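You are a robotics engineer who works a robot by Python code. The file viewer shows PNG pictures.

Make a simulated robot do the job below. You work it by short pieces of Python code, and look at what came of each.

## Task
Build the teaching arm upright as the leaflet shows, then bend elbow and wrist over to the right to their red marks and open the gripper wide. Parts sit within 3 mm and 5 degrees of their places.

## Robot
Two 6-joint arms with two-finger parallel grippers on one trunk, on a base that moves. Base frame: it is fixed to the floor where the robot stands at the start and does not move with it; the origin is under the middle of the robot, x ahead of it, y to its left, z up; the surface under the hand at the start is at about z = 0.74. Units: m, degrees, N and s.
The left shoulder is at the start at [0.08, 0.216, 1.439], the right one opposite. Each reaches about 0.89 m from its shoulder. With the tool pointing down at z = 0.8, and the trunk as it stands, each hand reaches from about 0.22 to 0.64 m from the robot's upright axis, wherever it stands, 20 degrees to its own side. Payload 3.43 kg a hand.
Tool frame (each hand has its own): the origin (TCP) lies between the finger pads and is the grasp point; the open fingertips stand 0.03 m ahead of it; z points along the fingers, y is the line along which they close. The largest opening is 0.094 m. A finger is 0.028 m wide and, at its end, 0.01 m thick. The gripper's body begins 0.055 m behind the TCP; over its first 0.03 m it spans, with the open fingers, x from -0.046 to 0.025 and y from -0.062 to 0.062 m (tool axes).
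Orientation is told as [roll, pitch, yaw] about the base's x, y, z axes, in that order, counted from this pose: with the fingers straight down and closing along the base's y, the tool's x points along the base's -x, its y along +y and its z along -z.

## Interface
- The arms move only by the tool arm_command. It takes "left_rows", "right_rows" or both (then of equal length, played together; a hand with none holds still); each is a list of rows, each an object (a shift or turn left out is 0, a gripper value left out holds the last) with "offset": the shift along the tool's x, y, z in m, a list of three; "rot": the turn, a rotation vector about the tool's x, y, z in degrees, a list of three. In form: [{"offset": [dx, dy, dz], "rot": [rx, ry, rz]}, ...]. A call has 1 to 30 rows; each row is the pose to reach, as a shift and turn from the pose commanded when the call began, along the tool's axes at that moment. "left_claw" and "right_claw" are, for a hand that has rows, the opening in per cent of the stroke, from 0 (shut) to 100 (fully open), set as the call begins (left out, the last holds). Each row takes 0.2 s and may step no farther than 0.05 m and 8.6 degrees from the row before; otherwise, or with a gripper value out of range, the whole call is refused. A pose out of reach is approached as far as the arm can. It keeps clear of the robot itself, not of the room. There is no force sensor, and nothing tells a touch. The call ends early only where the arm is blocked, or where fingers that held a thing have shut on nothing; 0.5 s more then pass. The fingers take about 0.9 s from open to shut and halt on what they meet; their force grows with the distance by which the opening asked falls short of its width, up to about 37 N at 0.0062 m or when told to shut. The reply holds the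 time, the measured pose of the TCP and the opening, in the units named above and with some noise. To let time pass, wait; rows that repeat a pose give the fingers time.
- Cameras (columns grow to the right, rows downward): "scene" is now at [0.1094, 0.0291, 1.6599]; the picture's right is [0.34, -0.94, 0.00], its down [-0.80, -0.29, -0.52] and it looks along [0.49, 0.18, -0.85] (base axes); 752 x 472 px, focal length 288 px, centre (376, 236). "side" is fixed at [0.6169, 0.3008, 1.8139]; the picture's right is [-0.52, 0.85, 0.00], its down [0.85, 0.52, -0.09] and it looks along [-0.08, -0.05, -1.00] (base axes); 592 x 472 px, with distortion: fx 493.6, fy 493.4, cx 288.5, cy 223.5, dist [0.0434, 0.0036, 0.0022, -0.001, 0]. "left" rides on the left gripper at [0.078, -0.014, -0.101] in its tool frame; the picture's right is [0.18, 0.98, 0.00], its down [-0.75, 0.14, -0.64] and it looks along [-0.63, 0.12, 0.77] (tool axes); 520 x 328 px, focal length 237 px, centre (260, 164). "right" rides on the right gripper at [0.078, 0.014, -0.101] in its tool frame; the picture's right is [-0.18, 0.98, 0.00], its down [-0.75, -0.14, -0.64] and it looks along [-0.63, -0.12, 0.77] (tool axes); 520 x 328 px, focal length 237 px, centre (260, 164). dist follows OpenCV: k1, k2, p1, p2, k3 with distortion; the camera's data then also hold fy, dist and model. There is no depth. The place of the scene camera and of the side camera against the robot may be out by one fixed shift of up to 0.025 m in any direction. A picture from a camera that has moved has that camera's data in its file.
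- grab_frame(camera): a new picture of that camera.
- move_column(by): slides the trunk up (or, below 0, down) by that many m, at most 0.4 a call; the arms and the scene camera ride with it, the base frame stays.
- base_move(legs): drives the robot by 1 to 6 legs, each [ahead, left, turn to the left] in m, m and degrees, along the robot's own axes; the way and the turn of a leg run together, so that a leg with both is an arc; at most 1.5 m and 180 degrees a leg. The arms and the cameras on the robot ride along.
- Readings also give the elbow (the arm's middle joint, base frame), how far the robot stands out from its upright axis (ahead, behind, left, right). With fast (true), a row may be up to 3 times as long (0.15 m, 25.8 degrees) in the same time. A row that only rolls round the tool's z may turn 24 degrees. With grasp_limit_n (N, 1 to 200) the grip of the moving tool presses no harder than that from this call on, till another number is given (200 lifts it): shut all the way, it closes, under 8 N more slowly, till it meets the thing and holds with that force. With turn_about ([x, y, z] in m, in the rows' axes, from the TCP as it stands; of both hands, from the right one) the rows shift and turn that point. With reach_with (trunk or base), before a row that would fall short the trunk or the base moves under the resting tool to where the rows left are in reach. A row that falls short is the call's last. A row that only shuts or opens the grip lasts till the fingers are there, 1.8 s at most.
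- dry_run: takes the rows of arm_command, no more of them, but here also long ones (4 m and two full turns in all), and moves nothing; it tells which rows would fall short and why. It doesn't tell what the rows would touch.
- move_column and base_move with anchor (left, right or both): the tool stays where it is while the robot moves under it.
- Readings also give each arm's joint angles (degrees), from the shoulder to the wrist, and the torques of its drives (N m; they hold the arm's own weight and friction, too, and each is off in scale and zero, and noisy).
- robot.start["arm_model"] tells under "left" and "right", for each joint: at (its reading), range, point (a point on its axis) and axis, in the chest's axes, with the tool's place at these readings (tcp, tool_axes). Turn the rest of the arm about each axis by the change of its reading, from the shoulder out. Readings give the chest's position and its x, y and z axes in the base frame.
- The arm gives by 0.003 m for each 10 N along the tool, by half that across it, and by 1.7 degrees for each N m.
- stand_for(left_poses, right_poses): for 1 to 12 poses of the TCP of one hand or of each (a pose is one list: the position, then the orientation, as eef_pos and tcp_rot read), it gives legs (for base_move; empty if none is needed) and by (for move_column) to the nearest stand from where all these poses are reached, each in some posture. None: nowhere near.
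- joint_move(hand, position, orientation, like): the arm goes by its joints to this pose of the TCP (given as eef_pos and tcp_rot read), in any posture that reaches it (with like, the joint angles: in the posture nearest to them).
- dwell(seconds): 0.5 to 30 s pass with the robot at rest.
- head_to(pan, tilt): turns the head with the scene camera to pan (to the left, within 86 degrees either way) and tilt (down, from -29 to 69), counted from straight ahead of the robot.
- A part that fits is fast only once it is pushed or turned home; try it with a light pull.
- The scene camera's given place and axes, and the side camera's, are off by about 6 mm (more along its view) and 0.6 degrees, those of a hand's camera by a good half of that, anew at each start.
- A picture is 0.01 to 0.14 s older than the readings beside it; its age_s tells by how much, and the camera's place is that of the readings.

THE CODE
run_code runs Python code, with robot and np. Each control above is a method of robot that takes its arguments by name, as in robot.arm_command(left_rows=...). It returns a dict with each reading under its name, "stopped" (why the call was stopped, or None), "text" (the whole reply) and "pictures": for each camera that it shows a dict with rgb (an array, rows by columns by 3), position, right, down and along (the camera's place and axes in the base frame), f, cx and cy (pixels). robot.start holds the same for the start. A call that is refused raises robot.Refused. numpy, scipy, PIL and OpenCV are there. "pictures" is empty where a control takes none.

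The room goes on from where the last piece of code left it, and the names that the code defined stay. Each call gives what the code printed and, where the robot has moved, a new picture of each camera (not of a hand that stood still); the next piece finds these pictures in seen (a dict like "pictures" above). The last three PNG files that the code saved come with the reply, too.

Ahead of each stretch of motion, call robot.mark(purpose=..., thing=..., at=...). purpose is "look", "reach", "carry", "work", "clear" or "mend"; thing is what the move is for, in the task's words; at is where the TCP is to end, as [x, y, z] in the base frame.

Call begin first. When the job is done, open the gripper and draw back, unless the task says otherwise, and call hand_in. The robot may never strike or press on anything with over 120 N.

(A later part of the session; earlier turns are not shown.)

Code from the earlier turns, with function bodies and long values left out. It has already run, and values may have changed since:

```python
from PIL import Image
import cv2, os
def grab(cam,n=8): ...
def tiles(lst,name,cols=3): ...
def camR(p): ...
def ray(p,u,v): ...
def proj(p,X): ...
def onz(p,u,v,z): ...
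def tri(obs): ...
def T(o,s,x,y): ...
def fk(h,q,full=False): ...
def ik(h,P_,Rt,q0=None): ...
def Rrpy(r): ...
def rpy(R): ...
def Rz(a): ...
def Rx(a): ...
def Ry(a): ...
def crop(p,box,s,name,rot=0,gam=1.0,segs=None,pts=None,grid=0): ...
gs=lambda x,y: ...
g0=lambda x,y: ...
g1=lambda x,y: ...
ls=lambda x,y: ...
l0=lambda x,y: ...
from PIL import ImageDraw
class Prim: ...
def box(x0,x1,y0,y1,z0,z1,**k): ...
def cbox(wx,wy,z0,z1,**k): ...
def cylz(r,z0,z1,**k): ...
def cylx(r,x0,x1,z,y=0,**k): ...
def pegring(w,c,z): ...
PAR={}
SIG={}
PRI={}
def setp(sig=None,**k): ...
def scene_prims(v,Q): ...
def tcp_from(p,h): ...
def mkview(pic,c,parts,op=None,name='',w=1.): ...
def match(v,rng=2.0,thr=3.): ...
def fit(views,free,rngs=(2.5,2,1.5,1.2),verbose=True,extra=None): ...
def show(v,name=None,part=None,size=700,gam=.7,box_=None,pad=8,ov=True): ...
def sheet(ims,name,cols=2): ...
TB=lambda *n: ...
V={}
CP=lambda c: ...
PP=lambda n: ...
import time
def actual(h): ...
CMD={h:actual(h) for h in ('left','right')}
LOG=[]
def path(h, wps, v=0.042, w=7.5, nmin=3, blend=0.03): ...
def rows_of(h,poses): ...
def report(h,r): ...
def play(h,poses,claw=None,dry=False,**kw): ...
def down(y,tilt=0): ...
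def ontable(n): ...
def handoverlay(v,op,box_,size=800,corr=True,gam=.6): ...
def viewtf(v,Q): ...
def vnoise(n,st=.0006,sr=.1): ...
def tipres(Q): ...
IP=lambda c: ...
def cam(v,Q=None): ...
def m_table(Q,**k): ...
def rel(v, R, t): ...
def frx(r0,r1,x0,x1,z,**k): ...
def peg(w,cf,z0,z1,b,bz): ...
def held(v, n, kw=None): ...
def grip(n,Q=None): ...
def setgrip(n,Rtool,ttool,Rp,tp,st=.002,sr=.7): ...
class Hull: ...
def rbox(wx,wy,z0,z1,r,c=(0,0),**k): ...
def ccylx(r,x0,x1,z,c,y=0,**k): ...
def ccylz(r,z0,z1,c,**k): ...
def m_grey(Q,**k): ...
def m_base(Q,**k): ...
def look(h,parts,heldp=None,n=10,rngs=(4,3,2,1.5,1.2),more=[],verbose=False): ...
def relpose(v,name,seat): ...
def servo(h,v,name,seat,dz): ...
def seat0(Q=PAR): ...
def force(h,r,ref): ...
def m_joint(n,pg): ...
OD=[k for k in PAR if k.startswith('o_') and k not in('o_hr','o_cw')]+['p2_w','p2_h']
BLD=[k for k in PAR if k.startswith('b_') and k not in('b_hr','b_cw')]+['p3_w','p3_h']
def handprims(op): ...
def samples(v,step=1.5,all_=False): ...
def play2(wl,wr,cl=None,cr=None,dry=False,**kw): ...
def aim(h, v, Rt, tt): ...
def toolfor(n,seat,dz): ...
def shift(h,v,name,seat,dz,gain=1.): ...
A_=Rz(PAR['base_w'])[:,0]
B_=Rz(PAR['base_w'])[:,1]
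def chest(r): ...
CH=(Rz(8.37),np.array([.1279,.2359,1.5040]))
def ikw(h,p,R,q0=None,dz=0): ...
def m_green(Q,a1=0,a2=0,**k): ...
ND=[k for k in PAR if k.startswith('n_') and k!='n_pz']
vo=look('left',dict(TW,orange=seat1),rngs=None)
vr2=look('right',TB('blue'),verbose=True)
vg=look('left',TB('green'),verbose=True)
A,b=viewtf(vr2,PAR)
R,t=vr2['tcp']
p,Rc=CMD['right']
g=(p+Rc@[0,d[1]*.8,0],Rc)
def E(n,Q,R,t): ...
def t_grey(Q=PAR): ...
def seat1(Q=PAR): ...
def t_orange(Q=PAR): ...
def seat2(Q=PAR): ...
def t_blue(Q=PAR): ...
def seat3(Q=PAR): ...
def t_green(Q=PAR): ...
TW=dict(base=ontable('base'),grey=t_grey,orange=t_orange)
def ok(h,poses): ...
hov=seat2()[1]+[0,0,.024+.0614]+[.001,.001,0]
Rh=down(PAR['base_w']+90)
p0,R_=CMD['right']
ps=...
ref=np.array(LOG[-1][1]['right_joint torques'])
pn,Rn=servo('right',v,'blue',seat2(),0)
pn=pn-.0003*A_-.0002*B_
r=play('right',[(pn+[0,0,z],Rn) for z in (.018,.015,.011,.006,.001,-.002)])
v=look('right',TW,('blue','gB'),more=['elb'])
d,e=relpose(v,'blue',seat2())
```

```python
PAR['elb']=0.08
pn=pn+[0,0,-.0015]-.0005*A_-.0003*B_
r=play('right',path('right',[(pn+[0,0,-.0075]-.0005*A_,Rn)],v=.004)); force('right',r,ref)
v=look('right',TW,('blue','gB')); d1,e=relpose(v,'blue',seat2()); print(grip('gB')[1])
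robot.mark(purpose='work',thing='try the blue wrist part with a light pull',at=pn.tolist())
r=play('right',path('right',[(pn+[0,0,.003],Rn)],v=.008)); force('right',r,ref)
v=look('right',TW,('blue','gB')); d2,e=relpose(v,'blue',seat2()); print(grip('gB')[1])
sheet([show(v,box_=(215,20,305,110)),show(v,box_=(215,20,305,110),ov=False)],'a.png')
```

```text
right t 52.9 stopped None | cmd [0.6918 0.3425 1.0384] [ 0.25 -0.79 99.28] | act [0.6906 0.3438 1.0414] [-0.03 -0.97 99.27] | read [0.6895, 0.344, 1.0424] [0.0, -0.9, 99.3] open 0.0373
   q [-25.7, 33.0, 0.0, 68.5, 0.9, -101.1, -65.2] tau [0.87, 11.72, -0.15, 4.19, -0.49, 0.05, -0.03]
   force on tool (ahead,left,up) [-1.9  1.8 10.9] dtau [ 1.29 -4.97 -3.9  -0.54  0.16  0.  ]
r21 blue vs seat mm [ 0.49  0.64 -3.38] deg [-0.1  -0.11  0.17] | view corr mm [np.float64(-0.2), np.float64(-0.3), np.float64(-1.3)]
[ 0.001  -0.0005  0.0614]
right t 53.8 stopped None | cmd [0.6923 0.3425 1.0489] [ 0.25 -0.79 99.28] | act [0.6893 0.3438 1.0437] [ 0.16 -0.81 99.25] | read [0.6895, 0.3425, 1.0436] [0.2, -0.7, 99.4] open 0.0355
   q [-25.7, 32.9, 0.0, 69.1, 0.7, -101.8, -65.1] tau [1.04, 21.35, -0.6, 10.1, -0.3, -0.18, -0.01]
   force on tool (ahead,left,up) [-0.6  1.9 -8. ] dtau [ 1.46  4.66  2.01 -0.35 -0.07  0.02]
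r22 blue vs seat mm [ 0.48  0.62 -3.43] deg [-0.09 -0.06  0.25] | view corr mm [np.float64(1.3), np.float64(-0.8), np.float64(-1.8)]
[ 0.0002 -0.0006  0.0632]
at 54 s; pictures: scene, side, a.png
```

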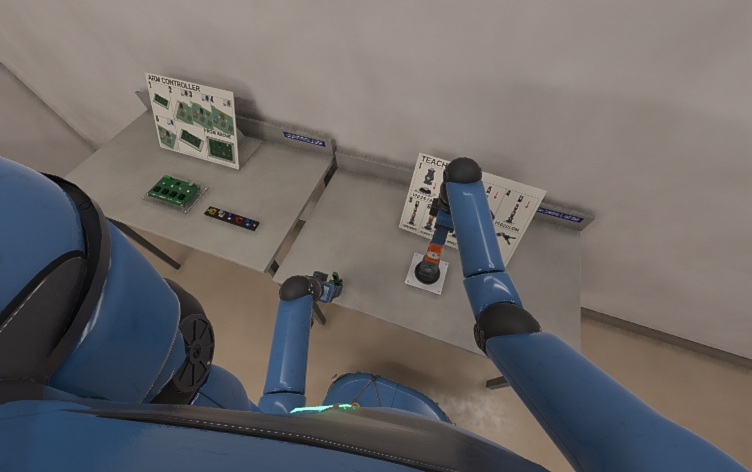

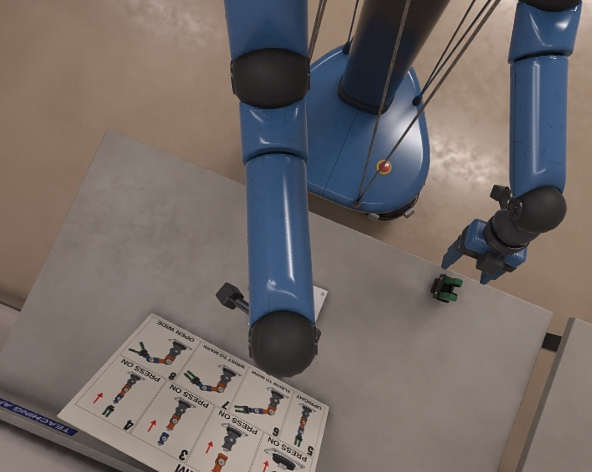

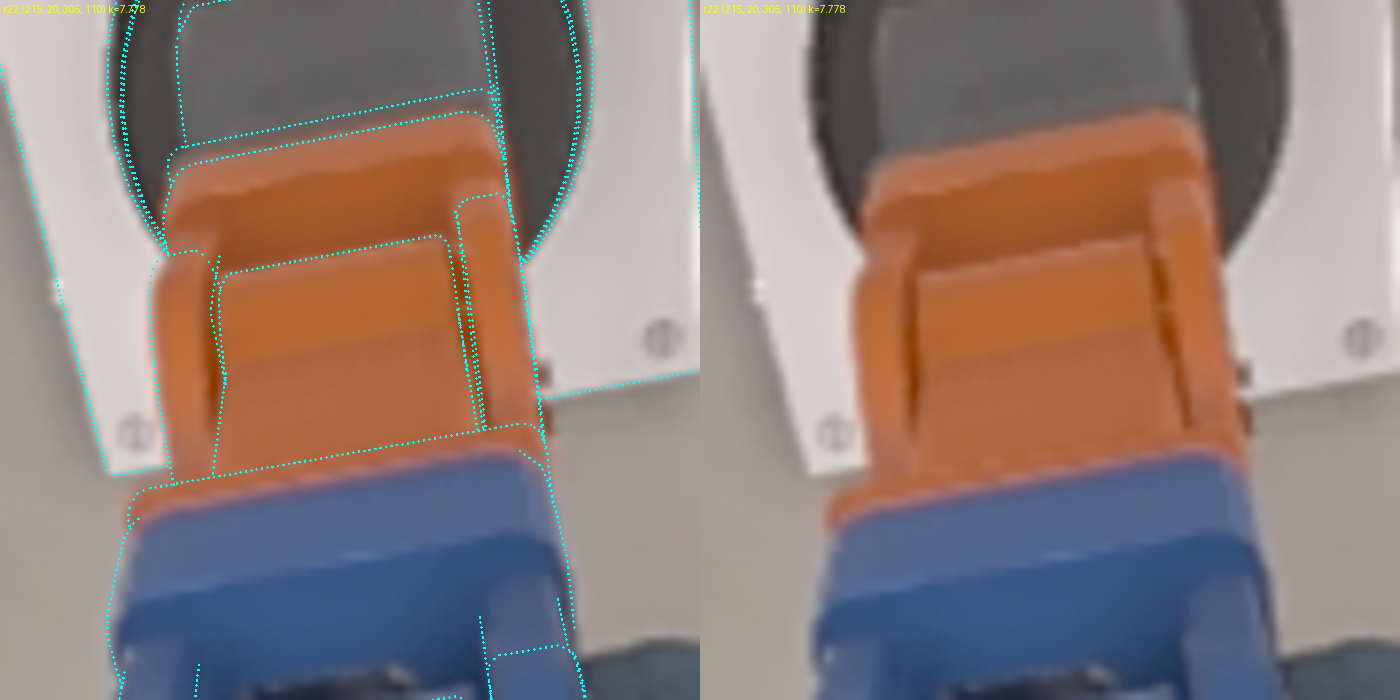

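```python
RT=Rz(PAR['base_w']); O=np.array([PAR['base_x'],PAR['base_y'],0])
def W(a,b,z): return O+RT@[a,b,z]
def front(roll,tilt=90): return RT@Rx(roll)@down(0,tilt)
ze=.917; L1=.105
def dirv(t): return np.array([0,-np.sin(np.radians(t)),np.cos(np.radians(t))])
seq=[('pre',np.array([-.12,0,ze+.04]),0)]
for t in (0,20,40,55): seq.append(('elb',np.array([-.012,0,ze])+.04*dirv(t),t))
wr_=np.array([0,0,ze])+L1*dirv(55)
seq.append(('out',wr_+[-.07,0,0]+.041*dirv(55),55))
for t in (55,80,100): seq.append(('wri',wr_+[-.012,0,0]+.041*dirv(t),t))
for t in (100,70): seq.append(('jawU',wr_+[-.022,0,0]+.073*dirv(100)+.0153*dirv(10)+.045*dirv(t),t))
for t in (100,130): seq.append(('jawL',wr_+[-.022,0,0]+.073*dirv(100)-.0153*dirv(10)+.045*dirv(t),t))
seq.append(('out',seq[-1][1]+[-.08,0,0],130))
for dz in (0,-.15):
    q=np.array([-26,33,0,69,0,-60,20.]); print(dz)
    for n,p,t in seq:
        q,e=ikw('right',W(*p),front(t),q,dz); print('  ',n,t,p.round(3),q.round(0),round(e,1))
```

```text
0
   pre 0 [-0.12   0.     0.957] [ -55.   -1.    0.   63. -109.  -59.  124.] 0.0
   elb 0 [-0.012  0.     0.957] [ -41.   13.    0.   45. -122.  -50.  135.] 0.0
   elb 20 [-0.012 -0.014  0.955] [ -39.   11.    0.   46. -124.  -49.  155.] 0.0
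   elb 40 [-0.012 -0.026  0.948] [ -38.    9.    0.   49. -121.  -46.  172.] 7.3
   elb 55 [-0.012 -0.033  0.94 ] [ -38.    6.    0.   58. -109.  -41.  172.] 27.9
   out 55 [-0.07  -0.12   1.001] [ -30.  -12.    0.   85. -113.  -33.  172.] 9.8
   wri 55 [-0.012 -0.12   1.001] [ -24.   -5.    0.   79. -114.  -28.  172.] 12.6
   wri 80 [-0.012 -0.126  0.984] [-22.  -6.   0.  84. -90. -21. 172.] 36.9
   wri 100 [-0.012 -0.126  0.97 ] [-17.  -6.   0.  85. -71. -12. 172.] 51.5
   jawU 100 [-0.022 -0.205  0.972] [-7. -6.  0. 71. 15. 26. 86.] 0.0
   jawU 70 [-0.022 -0.203  0.995] [-7. -8.  0. 78. 20. 22. 52.] 0.0
   jawL 100 [-0.022 -0.2    0.942] [-8. -3.  0. 61. 14. 33. 88.] 0.0
   jawL 130 [-0.022 -0.19   0.921] [-10.   1.   0.  52.  16.  38. 117.] 0.0
   out 130 [-0.102 -0.19   0.921] [-14. -12.   0.  65.  22.  39. 112.] 0.0
-0.15
   pre 0 [-0.12   0.     0.957] [-55. -10.   0. 101. -90. -54.  89.] 0.0
   elb 0 [-0.012  0.     0.957] [-41.   2.   0.  89. -90. -40.  90.] 0.0
   elb 20 [-0.012 -0.014  0.955] [-39.   0.   0.  90. -90. -39. 110.] 0.0
   elb 40 [-0.012 -0.026  0.948] [-38.  -1.   0.  90. -92. -37. 132.] 0.0
   elb 55 [-0.012 -0.033  0.94 ] [-37.  -1.   0.  89. -93. -36. 149.] 0.0
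   out 55 [-0.07  -0.12   1.001] [-28. -17.   0. 114. -76. -29. 130.] 0.0
   wri 55 [-0.012 -0.12   1.001] [-23.  -9.   0. 107. -71. -24. 124.] 0.0
   wri 80 [-0.012 -0.126  0.984] [-22.  -9.   0. 105. -76. -22. 155.] 0.0
   wri 100 [-0.012 -0.126  0.97 ] [-21.  -9.   0. 104. -73. -21. 172.] 6.5
   jawU 100 [-0.022 -0.205  0.972] [ -7. -14.   0. 106. -67.  -7. 167.] 0.0
   jawU 70 [-0.022 -0.203  0.995] [ -7. -14.   0. 111. -46. -10. 115.] 0.0
   jawL 100 [-0.022 -0.2    0.942] [ -7. -13.   0. 103. -72.  -6. 172.] 8.3
   jawL 130 [-0.022 -0.19   0.921] [ -6. -13.   0. 100. -42.  -1. 172.] 19.1
   out 130 [-0.102 -0.19   0.921] [-14. -24.   0. 105.  57.  17.  74.] 0.0
at 54 s; pictures: none, as the robot has not moved
```

```python
q=np.array([-55,-1,0,63,71,59,-56.])
for n,p,t in seq:
    q,e=ikw('right',W(*p),front(t),q); print('  ',n,t,p.round(3),q.round(0),round(e,1))
    if n=='pre': qpre=q.copy()
def tab(X): return (np.atleast_2d(X)-O)@RT
def sweep(h,qa,qb):
    for s in np.linspace(0,1,11):
        P_,R_=fk(h,qa+(qb-qa)*s); P_=CH[0]@P_+CH[1]; R_=CH[0]@R_
        pts=tab([P_+R_@x for x in ([0,.05,.03],[0,-.05,.03],[-.046,.065,-.055],[-.046,-.065,-.055],[.025,.065,-.055],[.025,-.065,-.055],[.1,.014,-.1],[0,0,-.2])])
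        print('   ',round(s,1),tab(P_)[0].round(3),'min dist to stack axis',np.hypot(pts[:,0],pts[:,1]).min().round(3),'zmin',pts[:,2].min().round(3),'amax',pts[:,0].max().round(3))
pc=W(-.02,-.11,1.075); qc,e=ikw('right',pc,Rn,np.array([-26,33,0,69,0,-100,-65.])); print(qc,e)
sweep('right',qc,qpre)
pc=W(-.11,-.11,1.04); qc,e=ikw('right',pc,RT@Ry(-15)@RT.T@Rn,np.array([-26,33,0,69,0,-100,-65.])); print(qc,e)
sweep('right',qc,qpre)
```

```text
pre 0 [-0.12   0.     0.957] [-55.  -1.   0.  63.  71.  59. -56.] 0.0
   elb 0 [-0.012  0.     0.957] [-41.  13.   0.  45.  58.  50. -45.] 0.0
   elb 20 [-0.012 -0.014  0.955] [-39.  11.   0.  46.  56.  49. -25.] 0.0
   elb 40 [-0.012 -0.026  0.948] [-38.  11.   0.  45.  54.  49.  -2.] 0.0
   elb 55 [-0.012 -0.033  0.94 ] [-37.  12.   0.  42.  51.  49.  16.] 0.0
   out 55 [-0.07  -0.12   1.001] [-28. -12.   0.  82.  58.  34.   2.] 0.0
   wri 55 [-0.012 -0.12   1.001] [-23.  -4.   0.  75.  52.  29.   7.] 0.0
   wri 80 [-0.012 -0.126  0.984] [-22.  -3.   0.  70.  46.  31.  39.] 0.0
   wri 100 [-0.012 -0.126  0.97 ] [-22.  -1.   0.  66.  42.  33.  63.] 0.0
   jawU 100 [-0.022 -0.205  0.972] [-7. -6.  0. 71. 15. 26. 86.] 0.0
   jawU 70 [-0.022 -0.203  0.995] [-7. -8.  0. 78. 20. 22. 52.] 0.0
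   jawL 100 [-0.022 -0.2    0.942] [-8. -3.  0. 61. 14. 33. 88.] 0.0
   jawL 130 [-0.022 -0.19   0.921] [-10.   1.   0.  52.  16.  38. 117.] 0.0
   out 130 [-0.102 -0.19   0.921] [-14. -12.   0.  65.  22.  39. 112.] 0.0
[ -14.9542   24.5729    0.       88.4072    0.8968 -113.0309  -75.6035] 2.4976585012109914e-13
    0.0 [-0.02  -0.11   1.075] min dist to stack axis 0.078 zmin 1.045 amax 0.045
    0.1 [-0.005 -0.043  1.045] min dist to stack axis 0.047 zmin 1.008 amax 0.053
    0.2 [-0.001  0.024  1.028] min dist to stack axis 0.053 zmin 0.986 amax 0.055
    0.3 [-0.006  0.082  1.02 ] min dist to stack axis 0.045 zmin 0.978 amax 0.051
    0.4 [-0.016  0.126  1.02 ] min dist to stack axis 0.059 zmin 0.981 amax 0.042
    0.5 [-0.027  0.15   1.021] min dist to stack axis 0.07 zmin 0.974 amax 0.031
    0.6 [-0.039  0.155  1.019] min dist to stack axis 0.073 zmin 0.949 amax 0.018
    0.7 [-0.052  0.14   1.011] min dist to stack axis 0.076 zmin 0.926 amax 0.002
    0.8 [-0.067  0.107  0.997] min dist to stack axis 0.078 zmin 0.903 amax -0.019
    0.9 [-0.089  0.06   0.977] min dist to stack axis 0.052 zmin 0.88 amax -0.049
    1.0 [-0.12  -0.     0.957] min dist to stack axis 0.103 zmin 0.857 amax -0.09
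[-20.765    1.9336   0.     111.9886  -4.3962 -99.7688 -71.5319] 3.0199157560890056e-13
    0.0 [-0.11 -0.11  1.04] min dist to stack axis 0.089 zmin 0.998 amax -0.054
    0.1 [-0.091 -0.046  1.024] min dist to stack axis 0.051 zmin 0.978 amax -0.034
    0.2 [-0.083  0.015  1.017] min dist to stack axis 0.036 zmin 0.969 amax -0.026
    0.3 [-0.082  0.066  1.017] min dist to stack axis 0.049 zmin 0.972 amax -0.024
    0.4 [-0.083  0.104  1.021] min dist to stack axis 0.064 zmin 0.981 amax -0.026
    0.5 [-0.085  0.125  1.025] min dist to stack axis 0.078 zmin 0.969 amax -0.028
    0.6 [-0.086  0.129  1.025] min dist to stack axis 0.087 zmin 0.947 amax -0.03
    0.7 [-0.087  0.117  1.017] min dist to stack axis 0.096 zmin 0.926 amax -0.033
    0.8 [-0.09   0.09   1.002] min dist to stack axis 0.071 zmin 0.904 amax -0.042
    0.9 [-0.1   0.05  0.98] min dist to stack axis 0.06 zmin 0.881 amax -0.06
    1.0 [-0.12  -0.     0.957] min dist to stack axis 0.103 zmin 0.857 amax -0.09
at 54 s; pictures: none, as the robot has not moved
```

```python
pc=W(-.03,-.17,1.05); Rc_=RT@Ry(-15)@down(75)
qc,e=ikw('right',pc,Rc_,np.array([-26,33,0,69,0,-100,-65.])); print(qc,e)
pd=W(-.11,-.18,.957); qd,e=ikw('right',pd,front(0),qpre); print(qd,e)
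sweep('right',qc,qd)
```

```text
[ -9.5425  11.7921   0.     101.3848  -2.3776 -98.3568 -66.5356] 5.508313215177592e-14
[-17.7453 -16.8097   0.      77.0917  32.1718  33.9878 -27.5392] 1.9055119138147748e-13
    0.0 [-0.03 -0.17  1.05] min dist to stack axis 0.143 zmin 1.009 amax 0.028
    0.1 [-0.017 -0.148  1.025] min dist to stack axis 0.122 zmin 0.981 amax 0.039
    0.2 [-0.008 -0.128  1.005] min dist to stack axis 0.104 zmin 0.96 amax 0.048
    0.3 [-0.005 -0.111  0.99 ] min dist to stack axis 0.083 zmin 0.945 amax 0.051
    0.4 [-0.006 -0.099  0.978] min dist to stack axis 0.064 zmin 0.937 amax 0.049
    0.5 [-0.011 -0.094  0.97 ] min dist to stack axis 0.052 zmin 0.933 amax 0.041
    0.6 [-0.021 -0.096  0.965] min dist to stack axis 0.05 zmin 0.922 amax 0.029
    0.7 [-0.035 -0.106  0.961] min dist to stack axis 0.06 zmin 0.9 amax 0.011
    0.8 [-0.054 -0.124  0.959] min dist to stack axis 0.08 zmin 0.881 amax -0.013
    0.9 [-0.079 -0.149  0.957] min dist to stack axis 0.111 zmin 0.867 amax -0.043
    1.0 [-0.11  -0.18   0.957] min dist to stack axis 0.153 zmin 0.857 amax -0.08
at 54 s; pictures: none, as the robot has not moved
```

```python
pd=W(-.125,-.17,.957); Rd=RT@down(7,90); qd,e=ikw('right',pd,Rd,np.array([-8,-15,0,77,0,30,0.])); print(qd,e)
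sweep('right',qc,qd); assert abs(qd[4])<6
robot.mark(purpose='clear',thing='blue wrist part of the teaching arm',at=pd.tolist())
r=play('right',[(pn+[0,0,.001],Rn)],claw=62); assert r['right_opening']>.055
vb=look('right',dict(TW,blue=t_blue),rngs=None)
p0,R_=CMD['right']
ps=path('right',[(p0+[0,0,.012]-.065*B_,R_),(pc,Rc_)],v=.035,blend=.015); ok('right',ps)
r=play('right',ps)
r=robot.joint_move(hand='right',position=pd.tolist(),orientation=rpy(Rd).tolist(),like=qd.tolist()); CMD['right']=(pd,Rd); report('right',r)
```

```text
[-14.2967 -19.1677   0.      78.7425  13.3804  31.1125 -11.5054] 7.86443924988937e-12
    0.0 [-0.03 -0.17  1.05] min dist to stack axis 0.143 zmin 1.009 amax 0.028
    0.1 [-0.018 -0.158  1.024] min dist to stack axis 0.126 zmin 0.979 amax 0.037
    0.2 [-0.01  -0.147  1.002] min dist to stack axis 0.111 zmin 0.956 amax 0.045
    0.3 [-0.007 -0.138  0.984] min dist to stack axis 0.101 zmin 0.938 amax 0.047
    0.4 [-0.008 -0.131  0.97 ] min dist to stack axis 0.096 zmin 0.926 amax 0.044
    0.5 [-0.015 -0.127  0.96 ] min dist to stack axis 0.087 zmin 0.92 amax 0.035
    0.6 [-0.027 -0.128  0.953] min dist to stack axis 0.083 zmin 0.918 amax 0.02
    0.7 [-0.043 -0.132  0.95 ] min dist to stack axis 0.088 zmin 0.895 amax 0.001
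    0.8 [-0.065 -0.141  0.949] min dist to stack axis 0.101 zmin 0.877 amax -0.024
    0.9 [-0.093 -0.154  0.952] min dist to stack axis 0.123 zmin 0.864 amax -0.054
    1.0 [-0.125 -0.17   0.957] min dist to stack axis 0.155 zmin 0.857 amax -0.089
Traceback (most recent call last):
  File "code46", line 3, in <module>
    sweep('right',qc,qd); assert abs(qd[4])<6
                                 ^^^^^^^^^^^^
AssertionError
at 54 s; pictures: none, as the robot has not moved
```

```python
pd=W(-.125,-.19,.957); Rd=RT@down(7,90); qd,e=ikw('right',pd,Rd,np.array([-8,-15,0,77,0,30,0.])); print(qd,e)
sweep('right',qc,qd); assert abs(qd[4])<8
robot.mark(purpose='clear',thing='blue wrist part of the teaching arm',at=pd.tolist())
r=play('right',[(pn+[0,0,.001],Rn)],claw=62); assert r['right_opening']>.055
vb=look('right',dict(TW,blue=t_blue),rngs=None)
p0,R_=CMD['right']
ps=path('right',[(p0+[0,0,.012]-.065*B_,R_),(pc,Rc_)],v=.035,blend=.015); ok('right',ps)
r=play('right',ps)
r=robot.joint_move(hand='right',position=pd.tolist(),orientation=rpy(Rd).tolist(),like=qd.tolist()); CMD['right']=(pd,Rd); report('right',r)
```

```text
[ -7.6345 -19.6685   0.      79.0738   0.4034  30.5894  -0.3427] 3.0220855511874257e-13
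    0.0 [-0.03 -0.17  1.05] min dist to stack axis 0.143 zmin 1.009 amax 0.028
    0.1 [-0.017 -0.169  1.024] min dist to stack axis 0.129 zmin 0.979 amax 0.038
    0.2 [-0.008 -0.168  1.002] min dist to stack axis 0.119 zmin 0.955 amax 0.046
    0.3 [-0.003 -0.167  0.983] min dist to stack axis 0.113 zmin 0.936 amax 0.048
    0.4 [-0.004 -0.167  0.968] min dist to stack axis 0.111 zmin 0.924 amax 0.045
    0.5 [-0.01  -0.169  0.958] min dist to stack axis 0.114 zmin 0.917 amax 0.036
    0.6 [-0.022 -0.171  0.951] min dist to stack axis 0.123 zmin 0.916 amax 0.021
    0.7 [-0.039 -0.174  0.947] min dist to stack axis 0.127 zmin 0.895 amax 0.001
    0.8 [-0.062 -0.178  0.947] min dist to stack axis 0.134 zmin 0.876 amax -0.024
    0.9 [-0.091 -0.184  0.951] min dist to stack axis 0.148 zmin 0.864 amax -0.054
    1.0 [-0.125 -0.19   0.957] min dist to stack axis 0.17 zmin 0.857 amax -0.089
right t 54.6 stopped None | cmd [0.6923 0.3425 1.0469] [ 0.25 -0.79 99.28] | act [0.6917 0.3428 1.0466] [ 0.16 -0.85 99.24] | read [0.6912, 0.343, 1.0469] [0.2, -0.7, 99.4] open 0.0587
   q [-25.7, 33.2, 0.0, 69.2, 0.7, -102.1, -65.1] tau [0.41, 16.57, -0.53, 7.74, 0.06, 0.0, 0.09]
8 every row is in reach
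right t 56.6 stopped None | cmd [0.6872 0.1703 1.05  ] [-14.51  -3.84  84.29] | act [0.6864 0.1713 1.0472] [-14.51  -3.86  84.59] | read [0.6852, 0.1707, 1.0476] [-14.6, -3.9, 84.6] open 0.0587
   q [-9.6, 11.5, 0.0, 101.5, -2.3, -98.2, -66.8] tau [-0.83, 12.13, -0.2, 8.03, -0.15, 0.38, 0.04]
solution.py:74: UserWarning: Gimbal lock detected. Setting third angle to zero since it is not possible to uniquely determine all angles.
code47:10: UserWarning: Gimbal lock detected. Setting third angle to zero since it is not possible to uniquely determine all angles.
  r=robot.joint_move(hand='right',position=pd.tolist(),orientation=rpy(Rd).tolist(),like=qd.tolist()); CMD['right']=(pd,Rd); report('right',r)
right t 60.4 stopped None | cmd [0.5964 0.136  0.957 ] [ 15.8 -90.    0. ] | act [0.5967 0.1359 0.9574] [ 73.1 -89.8 -57.3] | read [0.5961, 0.1357, 0.9569] [44.3, -89.7, -28.4] open 0.0587
   q [-7.9, -19.7, 0.0, 79.4, 1.0, 30.3, -0.8] tau [0.56, 2.56, -0.37, 7.05, 0.02, 1.28, 0.12]
at 60 s; pictures: scene, right, side
```

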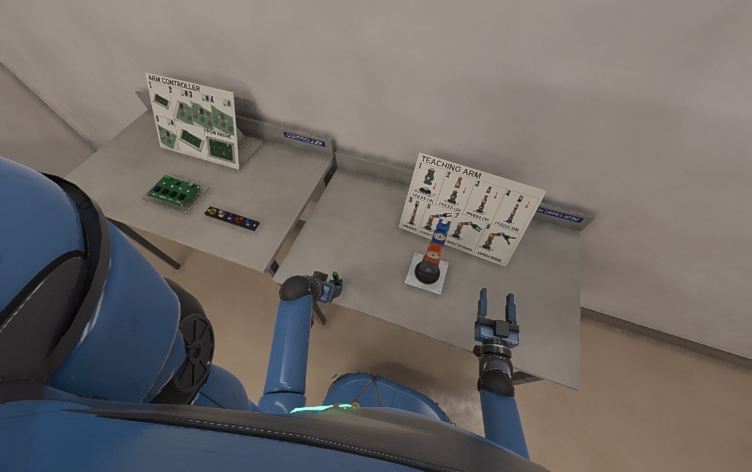

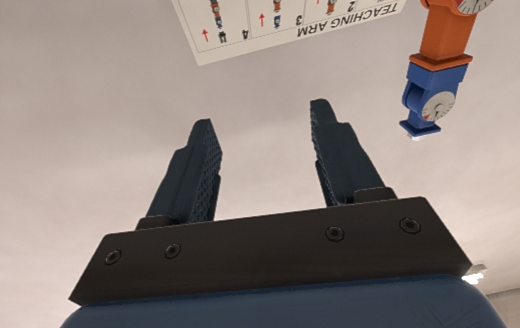

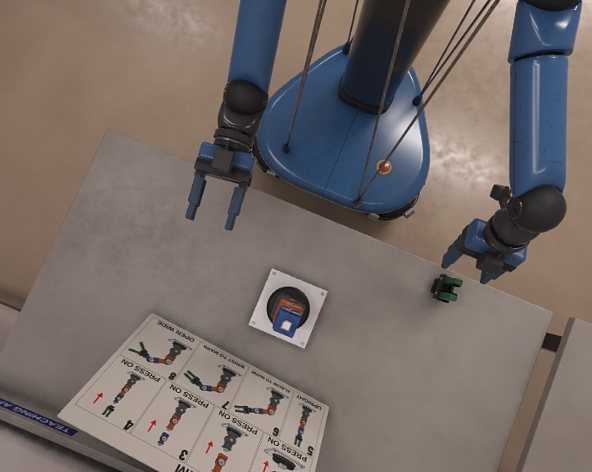

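```python
import warnings; warnings.filterwarnings('ignore')
TW3=dict(TW,blue=t_blue); PAR['e2_tz']=-.003
for k in ('e1_tz','e2_tz','e3_tz'): SIG[k]=.003
vs=look('right',TW3,rngs=(4,3,2)); fit([vb],CP(vb['name']),rngs=(4,3,2),verbose=False)
V['s7']=mkview(grab('side',5),'side',dict(TW3,green=ontable('green')),name='s7')
fit([V['s7'],V['s6'],vs,vb,vo,V['r19']],CP('e1')+CP('e2')+['elb','wri']+CP(vs['name'])+CP(vb['name'])+CP(vo['name'])+CP('r19')+['o_h','b_h','b_z','b_ny','b_dr','b_fh','o_tt'],rngs=(3,2,2,1.5,1.2))
print('seat3',tab(seat3()[1]),'seat2',tab(seat2()[1]))
vg=look('left',dict(TW3,green=ontable('green')),more=PP('green'),verbose=True)
sheet([show(vs,size=800).rotate(180),show(vs,size=800,ov=False).rotate(180)],'a.png')
```

```text
e1_tx=-0.10(0.07); e1_ty=0.18(0.09); e1_tz=-0.85(0.22); e1_rx=-0.20(0.15); e1_ry=-0.19(0.05); e1_rz=-0.05(0.10); e2_tx=0.01(0.10); e2_ty=0.12(0.11); e2_tz=-5.58(0.28); e2_rx=0.55(0.16); e2_ry=0.01(0.08); e2_rz=0.40(0.15); elb=0.21(0.22); wri=0.33(0.25); r24_tx=-1.60(0.43); r24_ty=1.47(0.41); r24_tz=-3.89(0.40); r24_rx=-0.10(0.08); r24_ry=0.03(0.08); r24_rz=0.06(0.09); r23_tx=-0.72(0.10); r23_ty=-1.89(0.15); r23_tz=-1.93(0.26); r23_rx=0.06(0.04); r23_ry=-0.19(0.02); r23_rz=-0.04(0.07); l19_tx=1.04(0.09); l19_ty=0.13(0.13); l19_tz=-0.26(0.20); l19_rx=0.23(0.04); l19_ry=-0.31(0.03); l19_rz=0.22(0.07); r19_tx=-0.83(0.17); r19_ty=-0.04(0.24); r19_tz=-1.28(0.39); r19_rx=-0.19(0.05); r19_ry=-0.09(0.03); r19_rz=0.01(0.08); o_h=109.47(0.23); b_h=81.08(0.05); b_z=44.89(0.15); b_ny=26.07(0.37); b_dr=16.55(0.10); b_fh=24.34(0.21); o_tt=4.69(0.23)
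[('s7', 832, 0.2), ('s6', 626, 0.2), ('r24', 379, 0.16), ('r23', 1004, 0.19), ('l19', 910, 0.2), ('r19', 918, 0.21)]
seat3 [[-0.0008 -0.001   1.0573]] seat2 [[-0.0006  0.      0.9818]]
l21_tx=-0.40(0.53); l21_ty=0.25(0.47); l21_tz=0.83(0.21); l21_rx=0.04(0.05); l21_ry=-0.03(0.06); l21_rz=0.00(0.08); green_x=486.42(0.49); green_y=597.58(0.42); green_w=99.41(0.19)
[('l21', 751, 0.26)]
at 60 s; pictures: a.png
```

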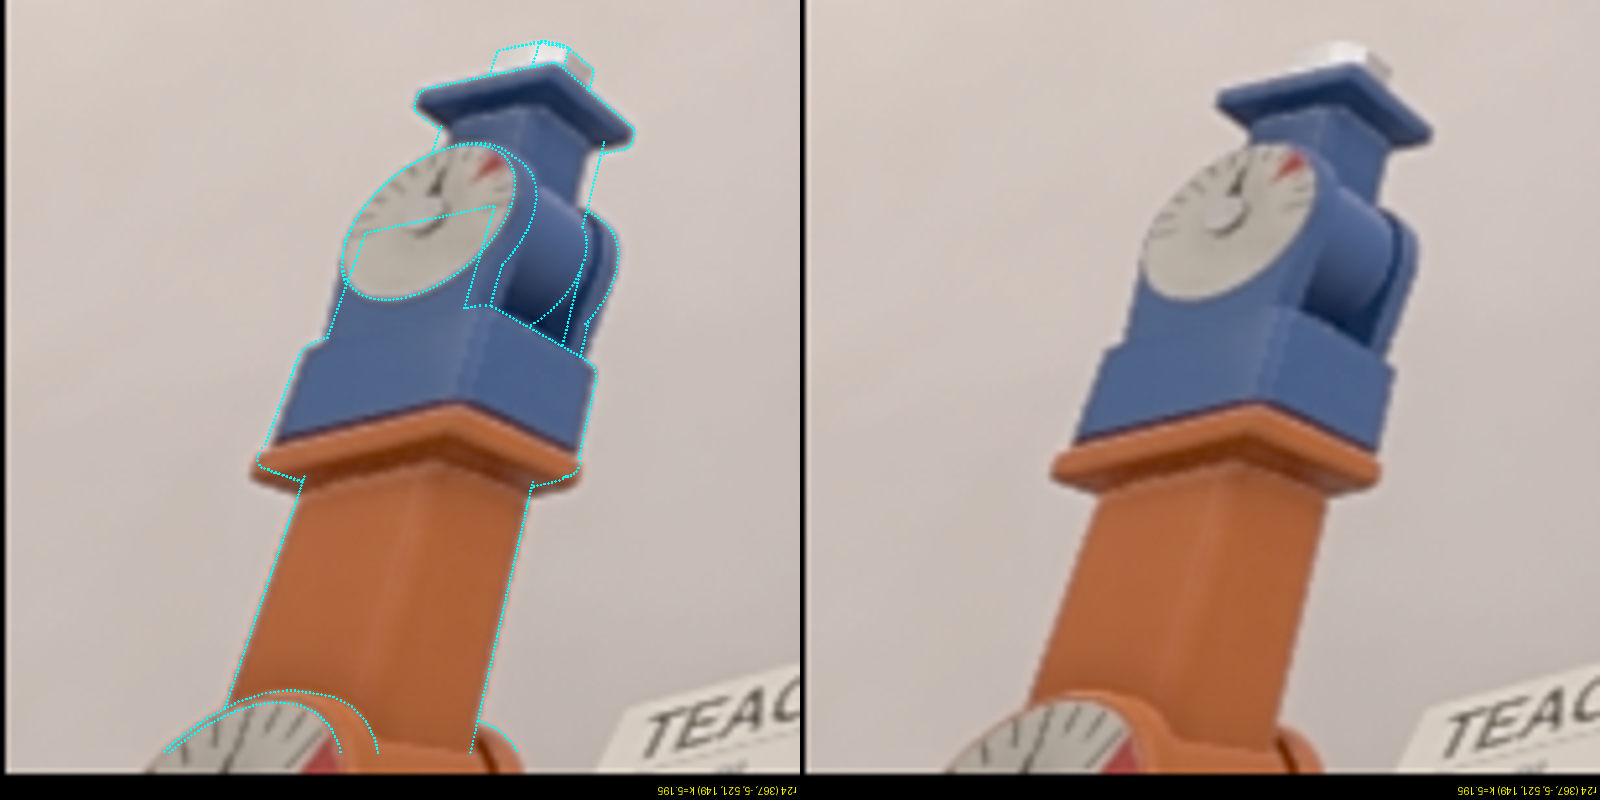

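```python
Rgr=down(PAR['green_w']-90,25); u_=Rz(PAR['green_w']-90)[:,0]
ggp=ontable('green')(PAR)[1]+[0,0,.058]-.009*u_
gl=aim('left',vg,Rgr,ggp); print(gl[0],rpy(gl[1]))
wr=[(W(-.11,0,.952),front(0))]
n=max(len(path('left',[gl])),len(path('right',wr))); ok('left',path('left',[gl],nmin=n)); ok('right',path('right',wr,nmin=n))
robot.mark(purpose='reach',thing='green gripper part of the teaching arm',at=ggp.tolist())
r=play2([gl],wr,cl=60)
vg2=look('left',TB('green'),verbose=True); vf=look('right',TW3,verbose=True)
A,b=viewtf(vg2,PAR); R,t=vg2['tcp']; d=(A@R).T@(ggp-(A@t+b)); print('grasp point in tool',d)
sheet([show(vg2,size=700),show(vg2,size=700,ov=False)],'a.png')
sheet([show(vf,size=900).rotate(180),show(vf,size=900,ov=False).rotate(180)],'b.png')
```

```text
[0.478  0.5983 0.7938] [ -0.2852 -24.8521   9.9891]
7 every row is in reach
7 every row is in reach
left t 62.3 stopped None | cmd [0.478  0.5983 0.7938] [ -0.29 -24.85   9.99] | act [0.4772 0.5966 0.7956] [ -0.47 -24.84   9.79] | read [0.4769, 0.5977, 0.7969] [-0.4, -24.8, 9.7] open 0.0567
   q [21.3, -10.3, 0.0, 77.3, 12.4, -44.4, -27.2] tau [-0.04, 3.66, -0.24, 6.38, 0.18, 0.43, 0.06]
right t 62.3 stopped None | cmd [0.5821 0.3261 0.952 ] [  8.8 -90.    0. ] | act [0.5848 0.3258 0.9506] [ 172.76  -89.86 -163.93] | read [0.5833, 0.3251, 0.9517] [-136.0, -89.8, 144.8] open 0.0587
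   q [-52.8, 0.6, 0.0, 59.4, 68.8, 58.1, -54.0] tau [0.13, 7.07, -0.18, 7.14, -0.84, 0.63, -0.05]
l22_tx=0.52(0.19); l22_ty=-0.35(0.07); l22_tz=-0.51(0.21); l22_rx=0.06(0.06); l22_ry=0.05(0.09); l22_rz=0.02(0.08)
[('l22', 339, 0.19)]
r25_tx=-0.49(0.29); r25_ty=-0.65(0.16); r25_tz=-2.65(0.21); r25_rx=-0.17(0.04); r25_ry=-0.03(0.08); r25_rz=0.02(0.09)
[('r25', 421, 0.29)]
grasp point in tool [ 0.0001 -0.0001 -0.0001]
at 62 s; pictures: scene, right, left, side, a.png, b.png
```

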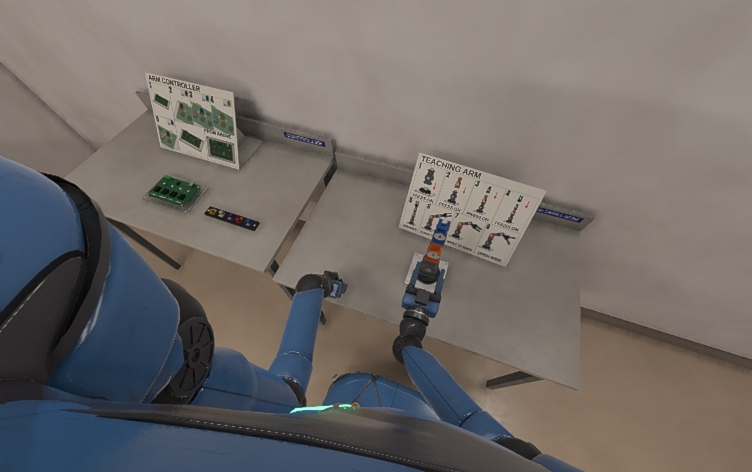

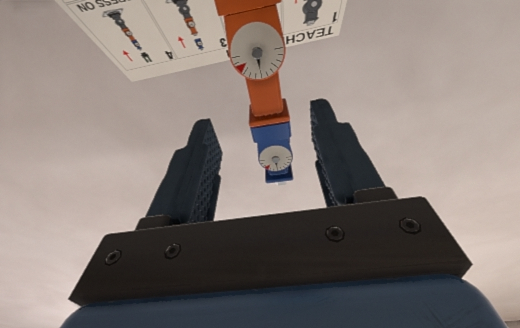

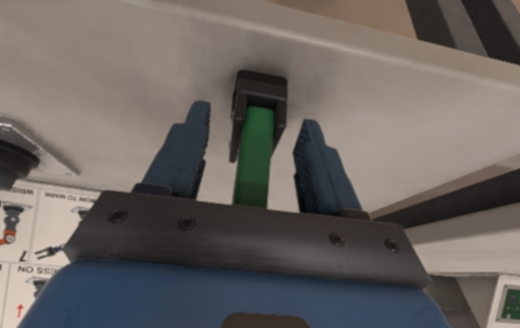

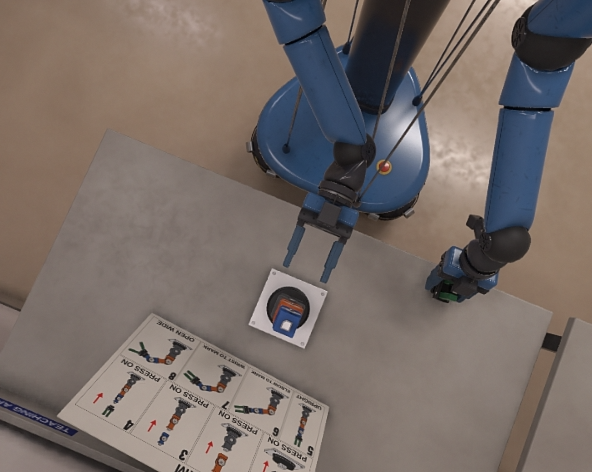

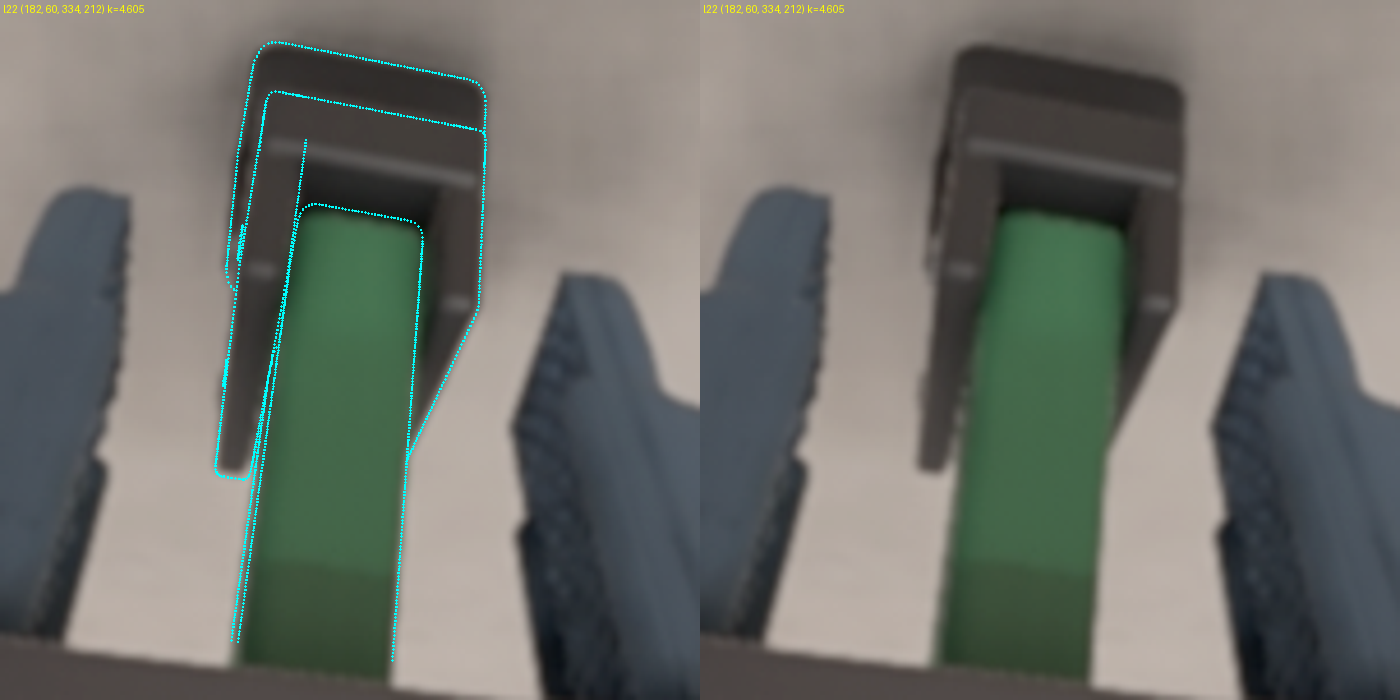

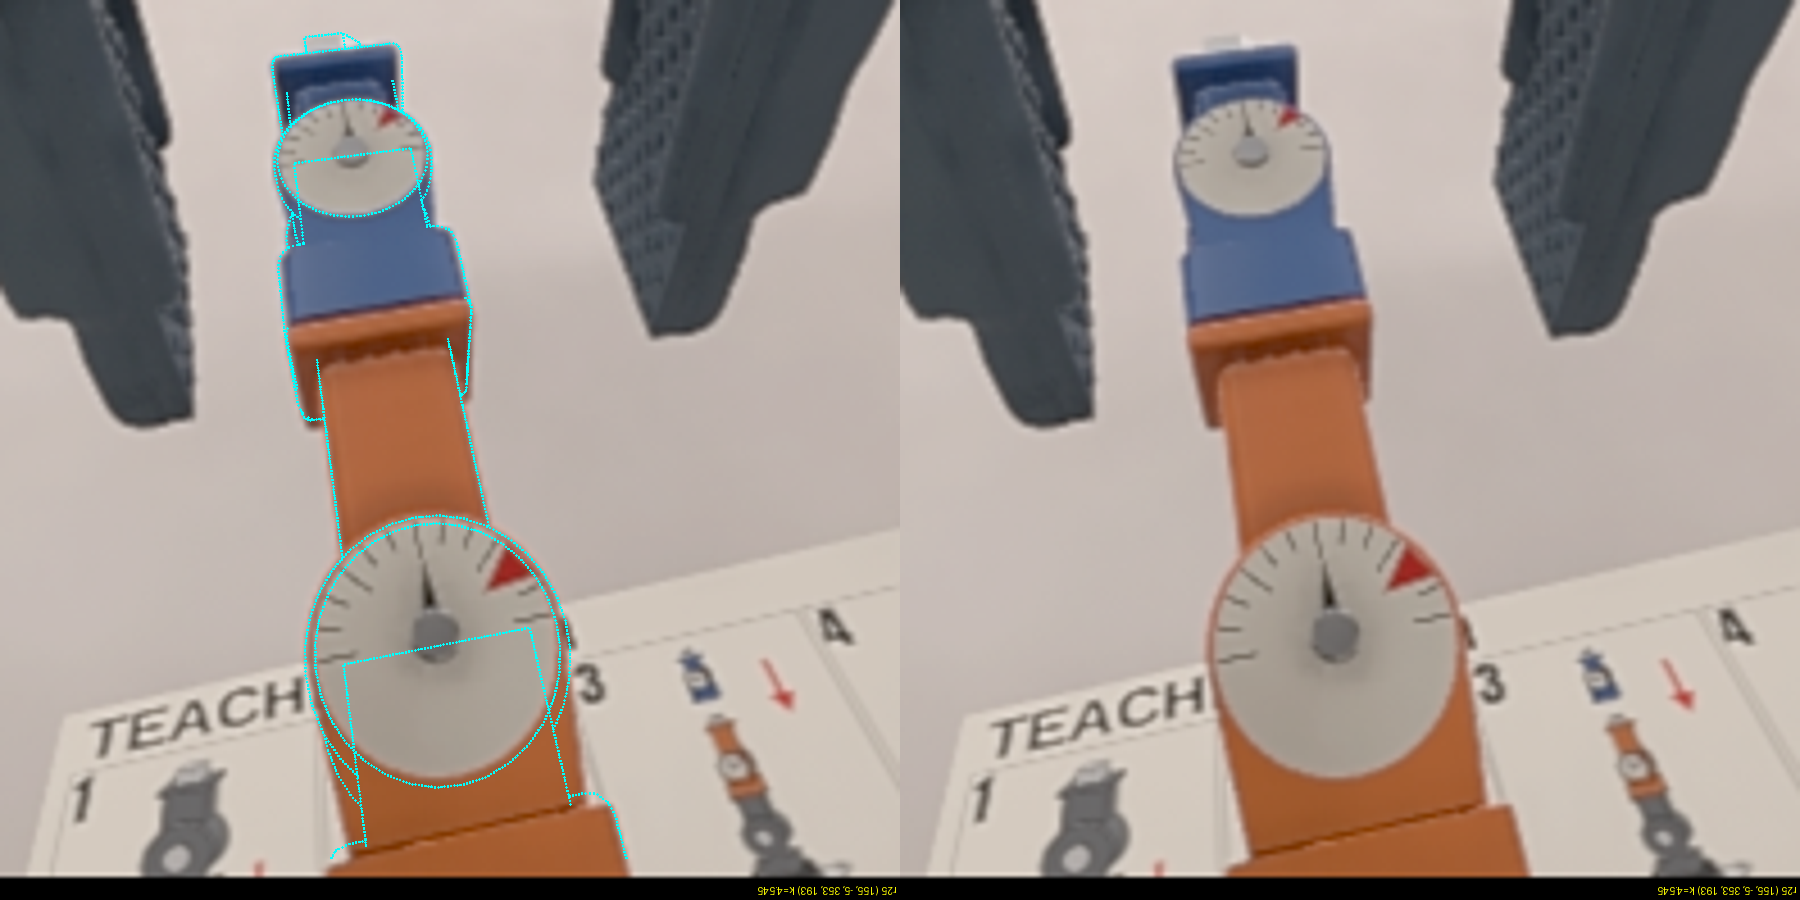

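```python
r=play('left',[CMD['left']],claw=0)
setp(.0005,o_fr=.001,b_fr=.001,n_fr=.001); setp(.002,o_fw=.041,b_fw=.035,n_fw=.030,o_fh=.020,b_fh=.020,o_h=.108,b_z=.042,b_h=.078,b_ny=.022,o_tw=.0375); setp(.001,o_cw=.035,b_cw=.030)
for k in ('e1_tz','e2_tz','e3_tz'): setp(.0004,**{k:0})
names=['s4','s6','s7','r0','r8','l11','l12','r15','r17',vo['name'],vs['name'],vb['name'],vf['name'],vg['name'],vg2['name'],'l1','l3','l4']
print(names)
FR=sum([CP(k) for k in names if k[0]!='s'],[])+OD+BLD+ND+PP('orange')+PP('blue')+PP('green')+CP('e0')+CP('e1')+CP('e2')+['elb','wri']+CP('left')+CP('right')
t0=time.time(); fit([V[k] for k in names],FR,rngs=(3,2.5),extra=tipres,verbose=False); print(time.time()-t0)
```

```text
left t 63.3 stopped None | cmd [0.478  0.5983 0.7938] [ -0.29 -24.85   9.99] | act [0.4774 0.5968 0.7951] [ -0.48 -24.81   9.79] | read [0.4771, 0.5979, 0.7964] [-0.5, -24.8, 9.7] open 0.0273
   q [21.3, -10.2, 0.0, 77.2, 12.4, -44.3, -27.2] tau [0.09, 3.96, -0.37, 6.0, 0.21, 0.51, 0.02]
['s4', 's6', 's7', 'r0', 'r8', 'l11', 'l12', 'r15', 'r17', 'l19', 'r24', 'r23', 'r25', 'l21', 'l22', 'l1', 'l3', 'l4']
10.428137302398682
at 63 s; pictures: scene, right, left, side
```

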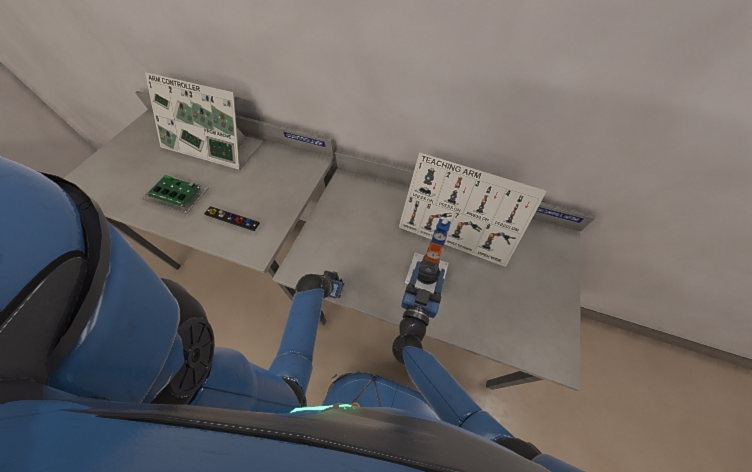

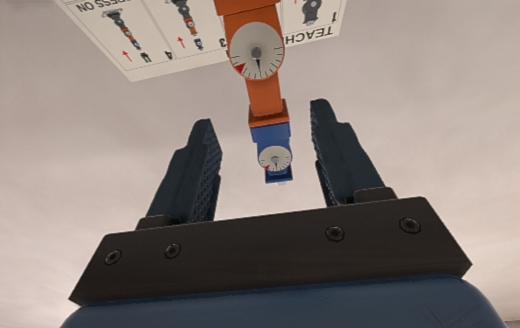

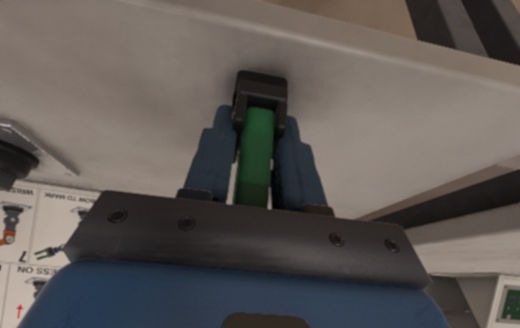

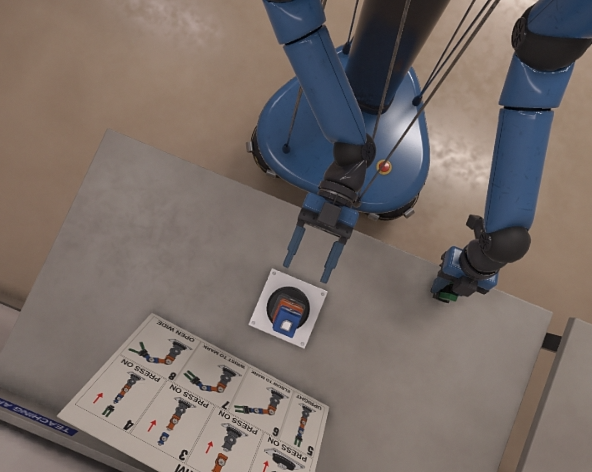

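```python
fit([V[k] for k in names],FR,rngs=(2,2,1.5,1.2),extra=tipres,verbose=False)
print({k:round(PAR[k]*1000,1) for k in OD+BLD+ND}); print({k:round(PAR[k]*(1000 if '_t' in k else 1),2) for k in CP('left')+CP('right')+CP('e1')+CP('e2')+CP(vf['name'])+CP(vs['name'])+['elb','wri']})
print('seat3',tab(seat3()[1]),'seat2',tab(seat2()[1]))
def dial(v,part,size=600,marks=(),dx=0.,polar=False):
    n=part[0]; R,t=v['parts'][part](PAR)[:2]; c=cam(v); rr=PAR[n+'_dr']*1.15; x=-PAR[n+'_co']/2-PAR[n+'_dt']-dx
    g=np.linspace(-rr,rr,size); U,Z=np.meshgrid(g,-g)
    X=np.c_[np.full(U.size,x),-U.ravel(),Z.ravel()+PAR[n+'_z']]@R.T+t; uv=(proj(c,X)-.5).astype(np.float32).reshape(size,size,2)
    im=Image.fromarray(cv2.remap(v['pic']['rgb'],uv[...,0],uv[...,1],cv2.INTER_CUBIC)); a=np.array(im).astype(float); d=ImageDraw.Draw(im)
    ang=np.degrees(np.arctan2(U,Z)); rad=np.hypot(U,Z)/PAR[n+'_dr']
    red=np.clip(a[...,0]-a[...,1]-15,0,None)*(rad<.86)*(rad>.5)*(np.abs(ang-50)<30)
    print(part,'red mark at',round(float((red*ang).sum()/max(red.sum(),1)),2))
    for m in marks:
        s_,c_=np.sin(np.radians(m)),np.cos(np.radians(m)); d.line([size/2*(1+.88*s_),size/2*(1-.88*c_),size/2*(1+s_),size/2*(1-c_)],fill=(0,255,255))
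    return im
mk=range(-90,91,15)
sheet([dial(vf,'orange',marks=mk),dial(vf,'blue',marks=mk),dial(vs,'blue',marks=mk)],'a.png',3)
sheet([show(vf,size=600).rotate(180),show(vs,size=600).rotate(180),show(vg2,size=600)],'b.png',3)
```

```text
{'o_fw': np.float64(42.8), 'o_fh': np.float64(18.5), 'o_z': np.float64(45.1), 'o_co': np.float64(40.5), 'o_ci': np.float64(29.1), 'o_r': np.float64(20.8), 'o_dr': np.float64(19.3), 'o_nx': np.float64(26.1), 'o_ny': np.float64(27.0), 'o_h': np.float64(108.2), 'o_tw': np.float64(37.3), 'o_fr': np.float64(1.3), 'o_tr': np.float64(1.9), 'o_tt': np.float64(5.8), 'o_dt': np.float64(0.1), 'p2_w': np.float64(18.3), 'p2_h': np.float64(14.8), 'b_fw': np.float64(36.6), 'b_fh': np.float64(21.0), 'b_z': np.float64(42.3), 'b_co': np.float64(34.8), 'b_ci': np.float64(22.5), 'b_r': np.float64(17.6), 'b_dr': np.float64(16.7), 'b_nx': np.float64(21.5), 'b_ny': np.float64(20.2), 'b_h': np.float64(78.9), 'b_tw': np.float64(31.5), 'b_fr': np.float64(2.8), 'b_tr': np.float64(2.0), 'b_tt': np.float64(6.2), 'b_dt': np.float64(0.1), 'p3_w': np.float64(14.0), 'p3_h': np.float64(15.0), 'n_fw': np.float64(32.3), 'n_z0': np.float64(18.9), 'n_px': np.float64(26.9), 'n_py': np.float64(52.2), 'n_z1': np.float64(45.5), 'n_jy': np.float64(15.4), 'n_jx': np.float64(15.1), 'n_jt': np.float64(11.8), 'n_h': np.float64(103.2), 'n_pl': np.float64(30.3), 'n_ct': np.float64(5.5), 'n_fr': np.float64(2.0), 'n_pt': np.float64(1.7)}
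{'left_tx': np.float64(2.72), 'left_ty': np.float64(-0.64), 'left_tz': np.float64(-0.29), 'left_rx': np.float64(0.23), 'left_ry': np.float64(0.26), 'left_rz': np.float64(-0.03), 'right_tx': np.float64(-1.9), 'right_ty': np.float64(-2.66), 'right_tz': np.float64(4.43), 'right_rx': np.float64(-0.31), 'right_ry': np.float64(0.07), 'right_rz': np.float64(-0.1), 'e1_tx': np.float64(-0.28), 'e1_ty': np.float64(0.31), 'e1_tz': np.float64(-0.13), 'e1_rx': np.float64(0.09), 'e1_ry': np.float64(-0.07), 'e1_rz': np.float64(-0.13), 'e2_tx': np.float64(-0.02), 'e2_ty': np.float64(0.02), 'e2_tz': np.float64(-1.48), 'e2_rx': np.float64(-0.19), 'e2_ry': np.float64(-0.04), 'e2_rz': np.float64(0.36), 'r25_tx': np.float64(-2.05), 'r25_ty': np.float64(-1.0), 'r25_tz': np.float64(-3.5), 'r25_rx': np.float64(-0.06), 'r25_ry': np.float64(-0.13), 'r25_rz': np.float64(0.04), 'r24_tx': np.float64(-2.74), 'r24_ty': np.float64(-0.04), 'r24_tz': np.float64(-3.92), 'r24_rx': np.float64(-0.06), 'r24_ry': np.float64(0.04), 'r24_rz': np.float64(0.09), 'elb': np.float64(0.28), 'wri': np.float64(0.1)}
seat3 [[-0.0009 -0.0008  1.0587]] seat2 [[-0.0007 -0.0004  0.9812]]
orange red mark at 58.58
blue red mark at 45.45
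blue red mark at 44.67
at 63 s; pictures: a.png, b.png
```

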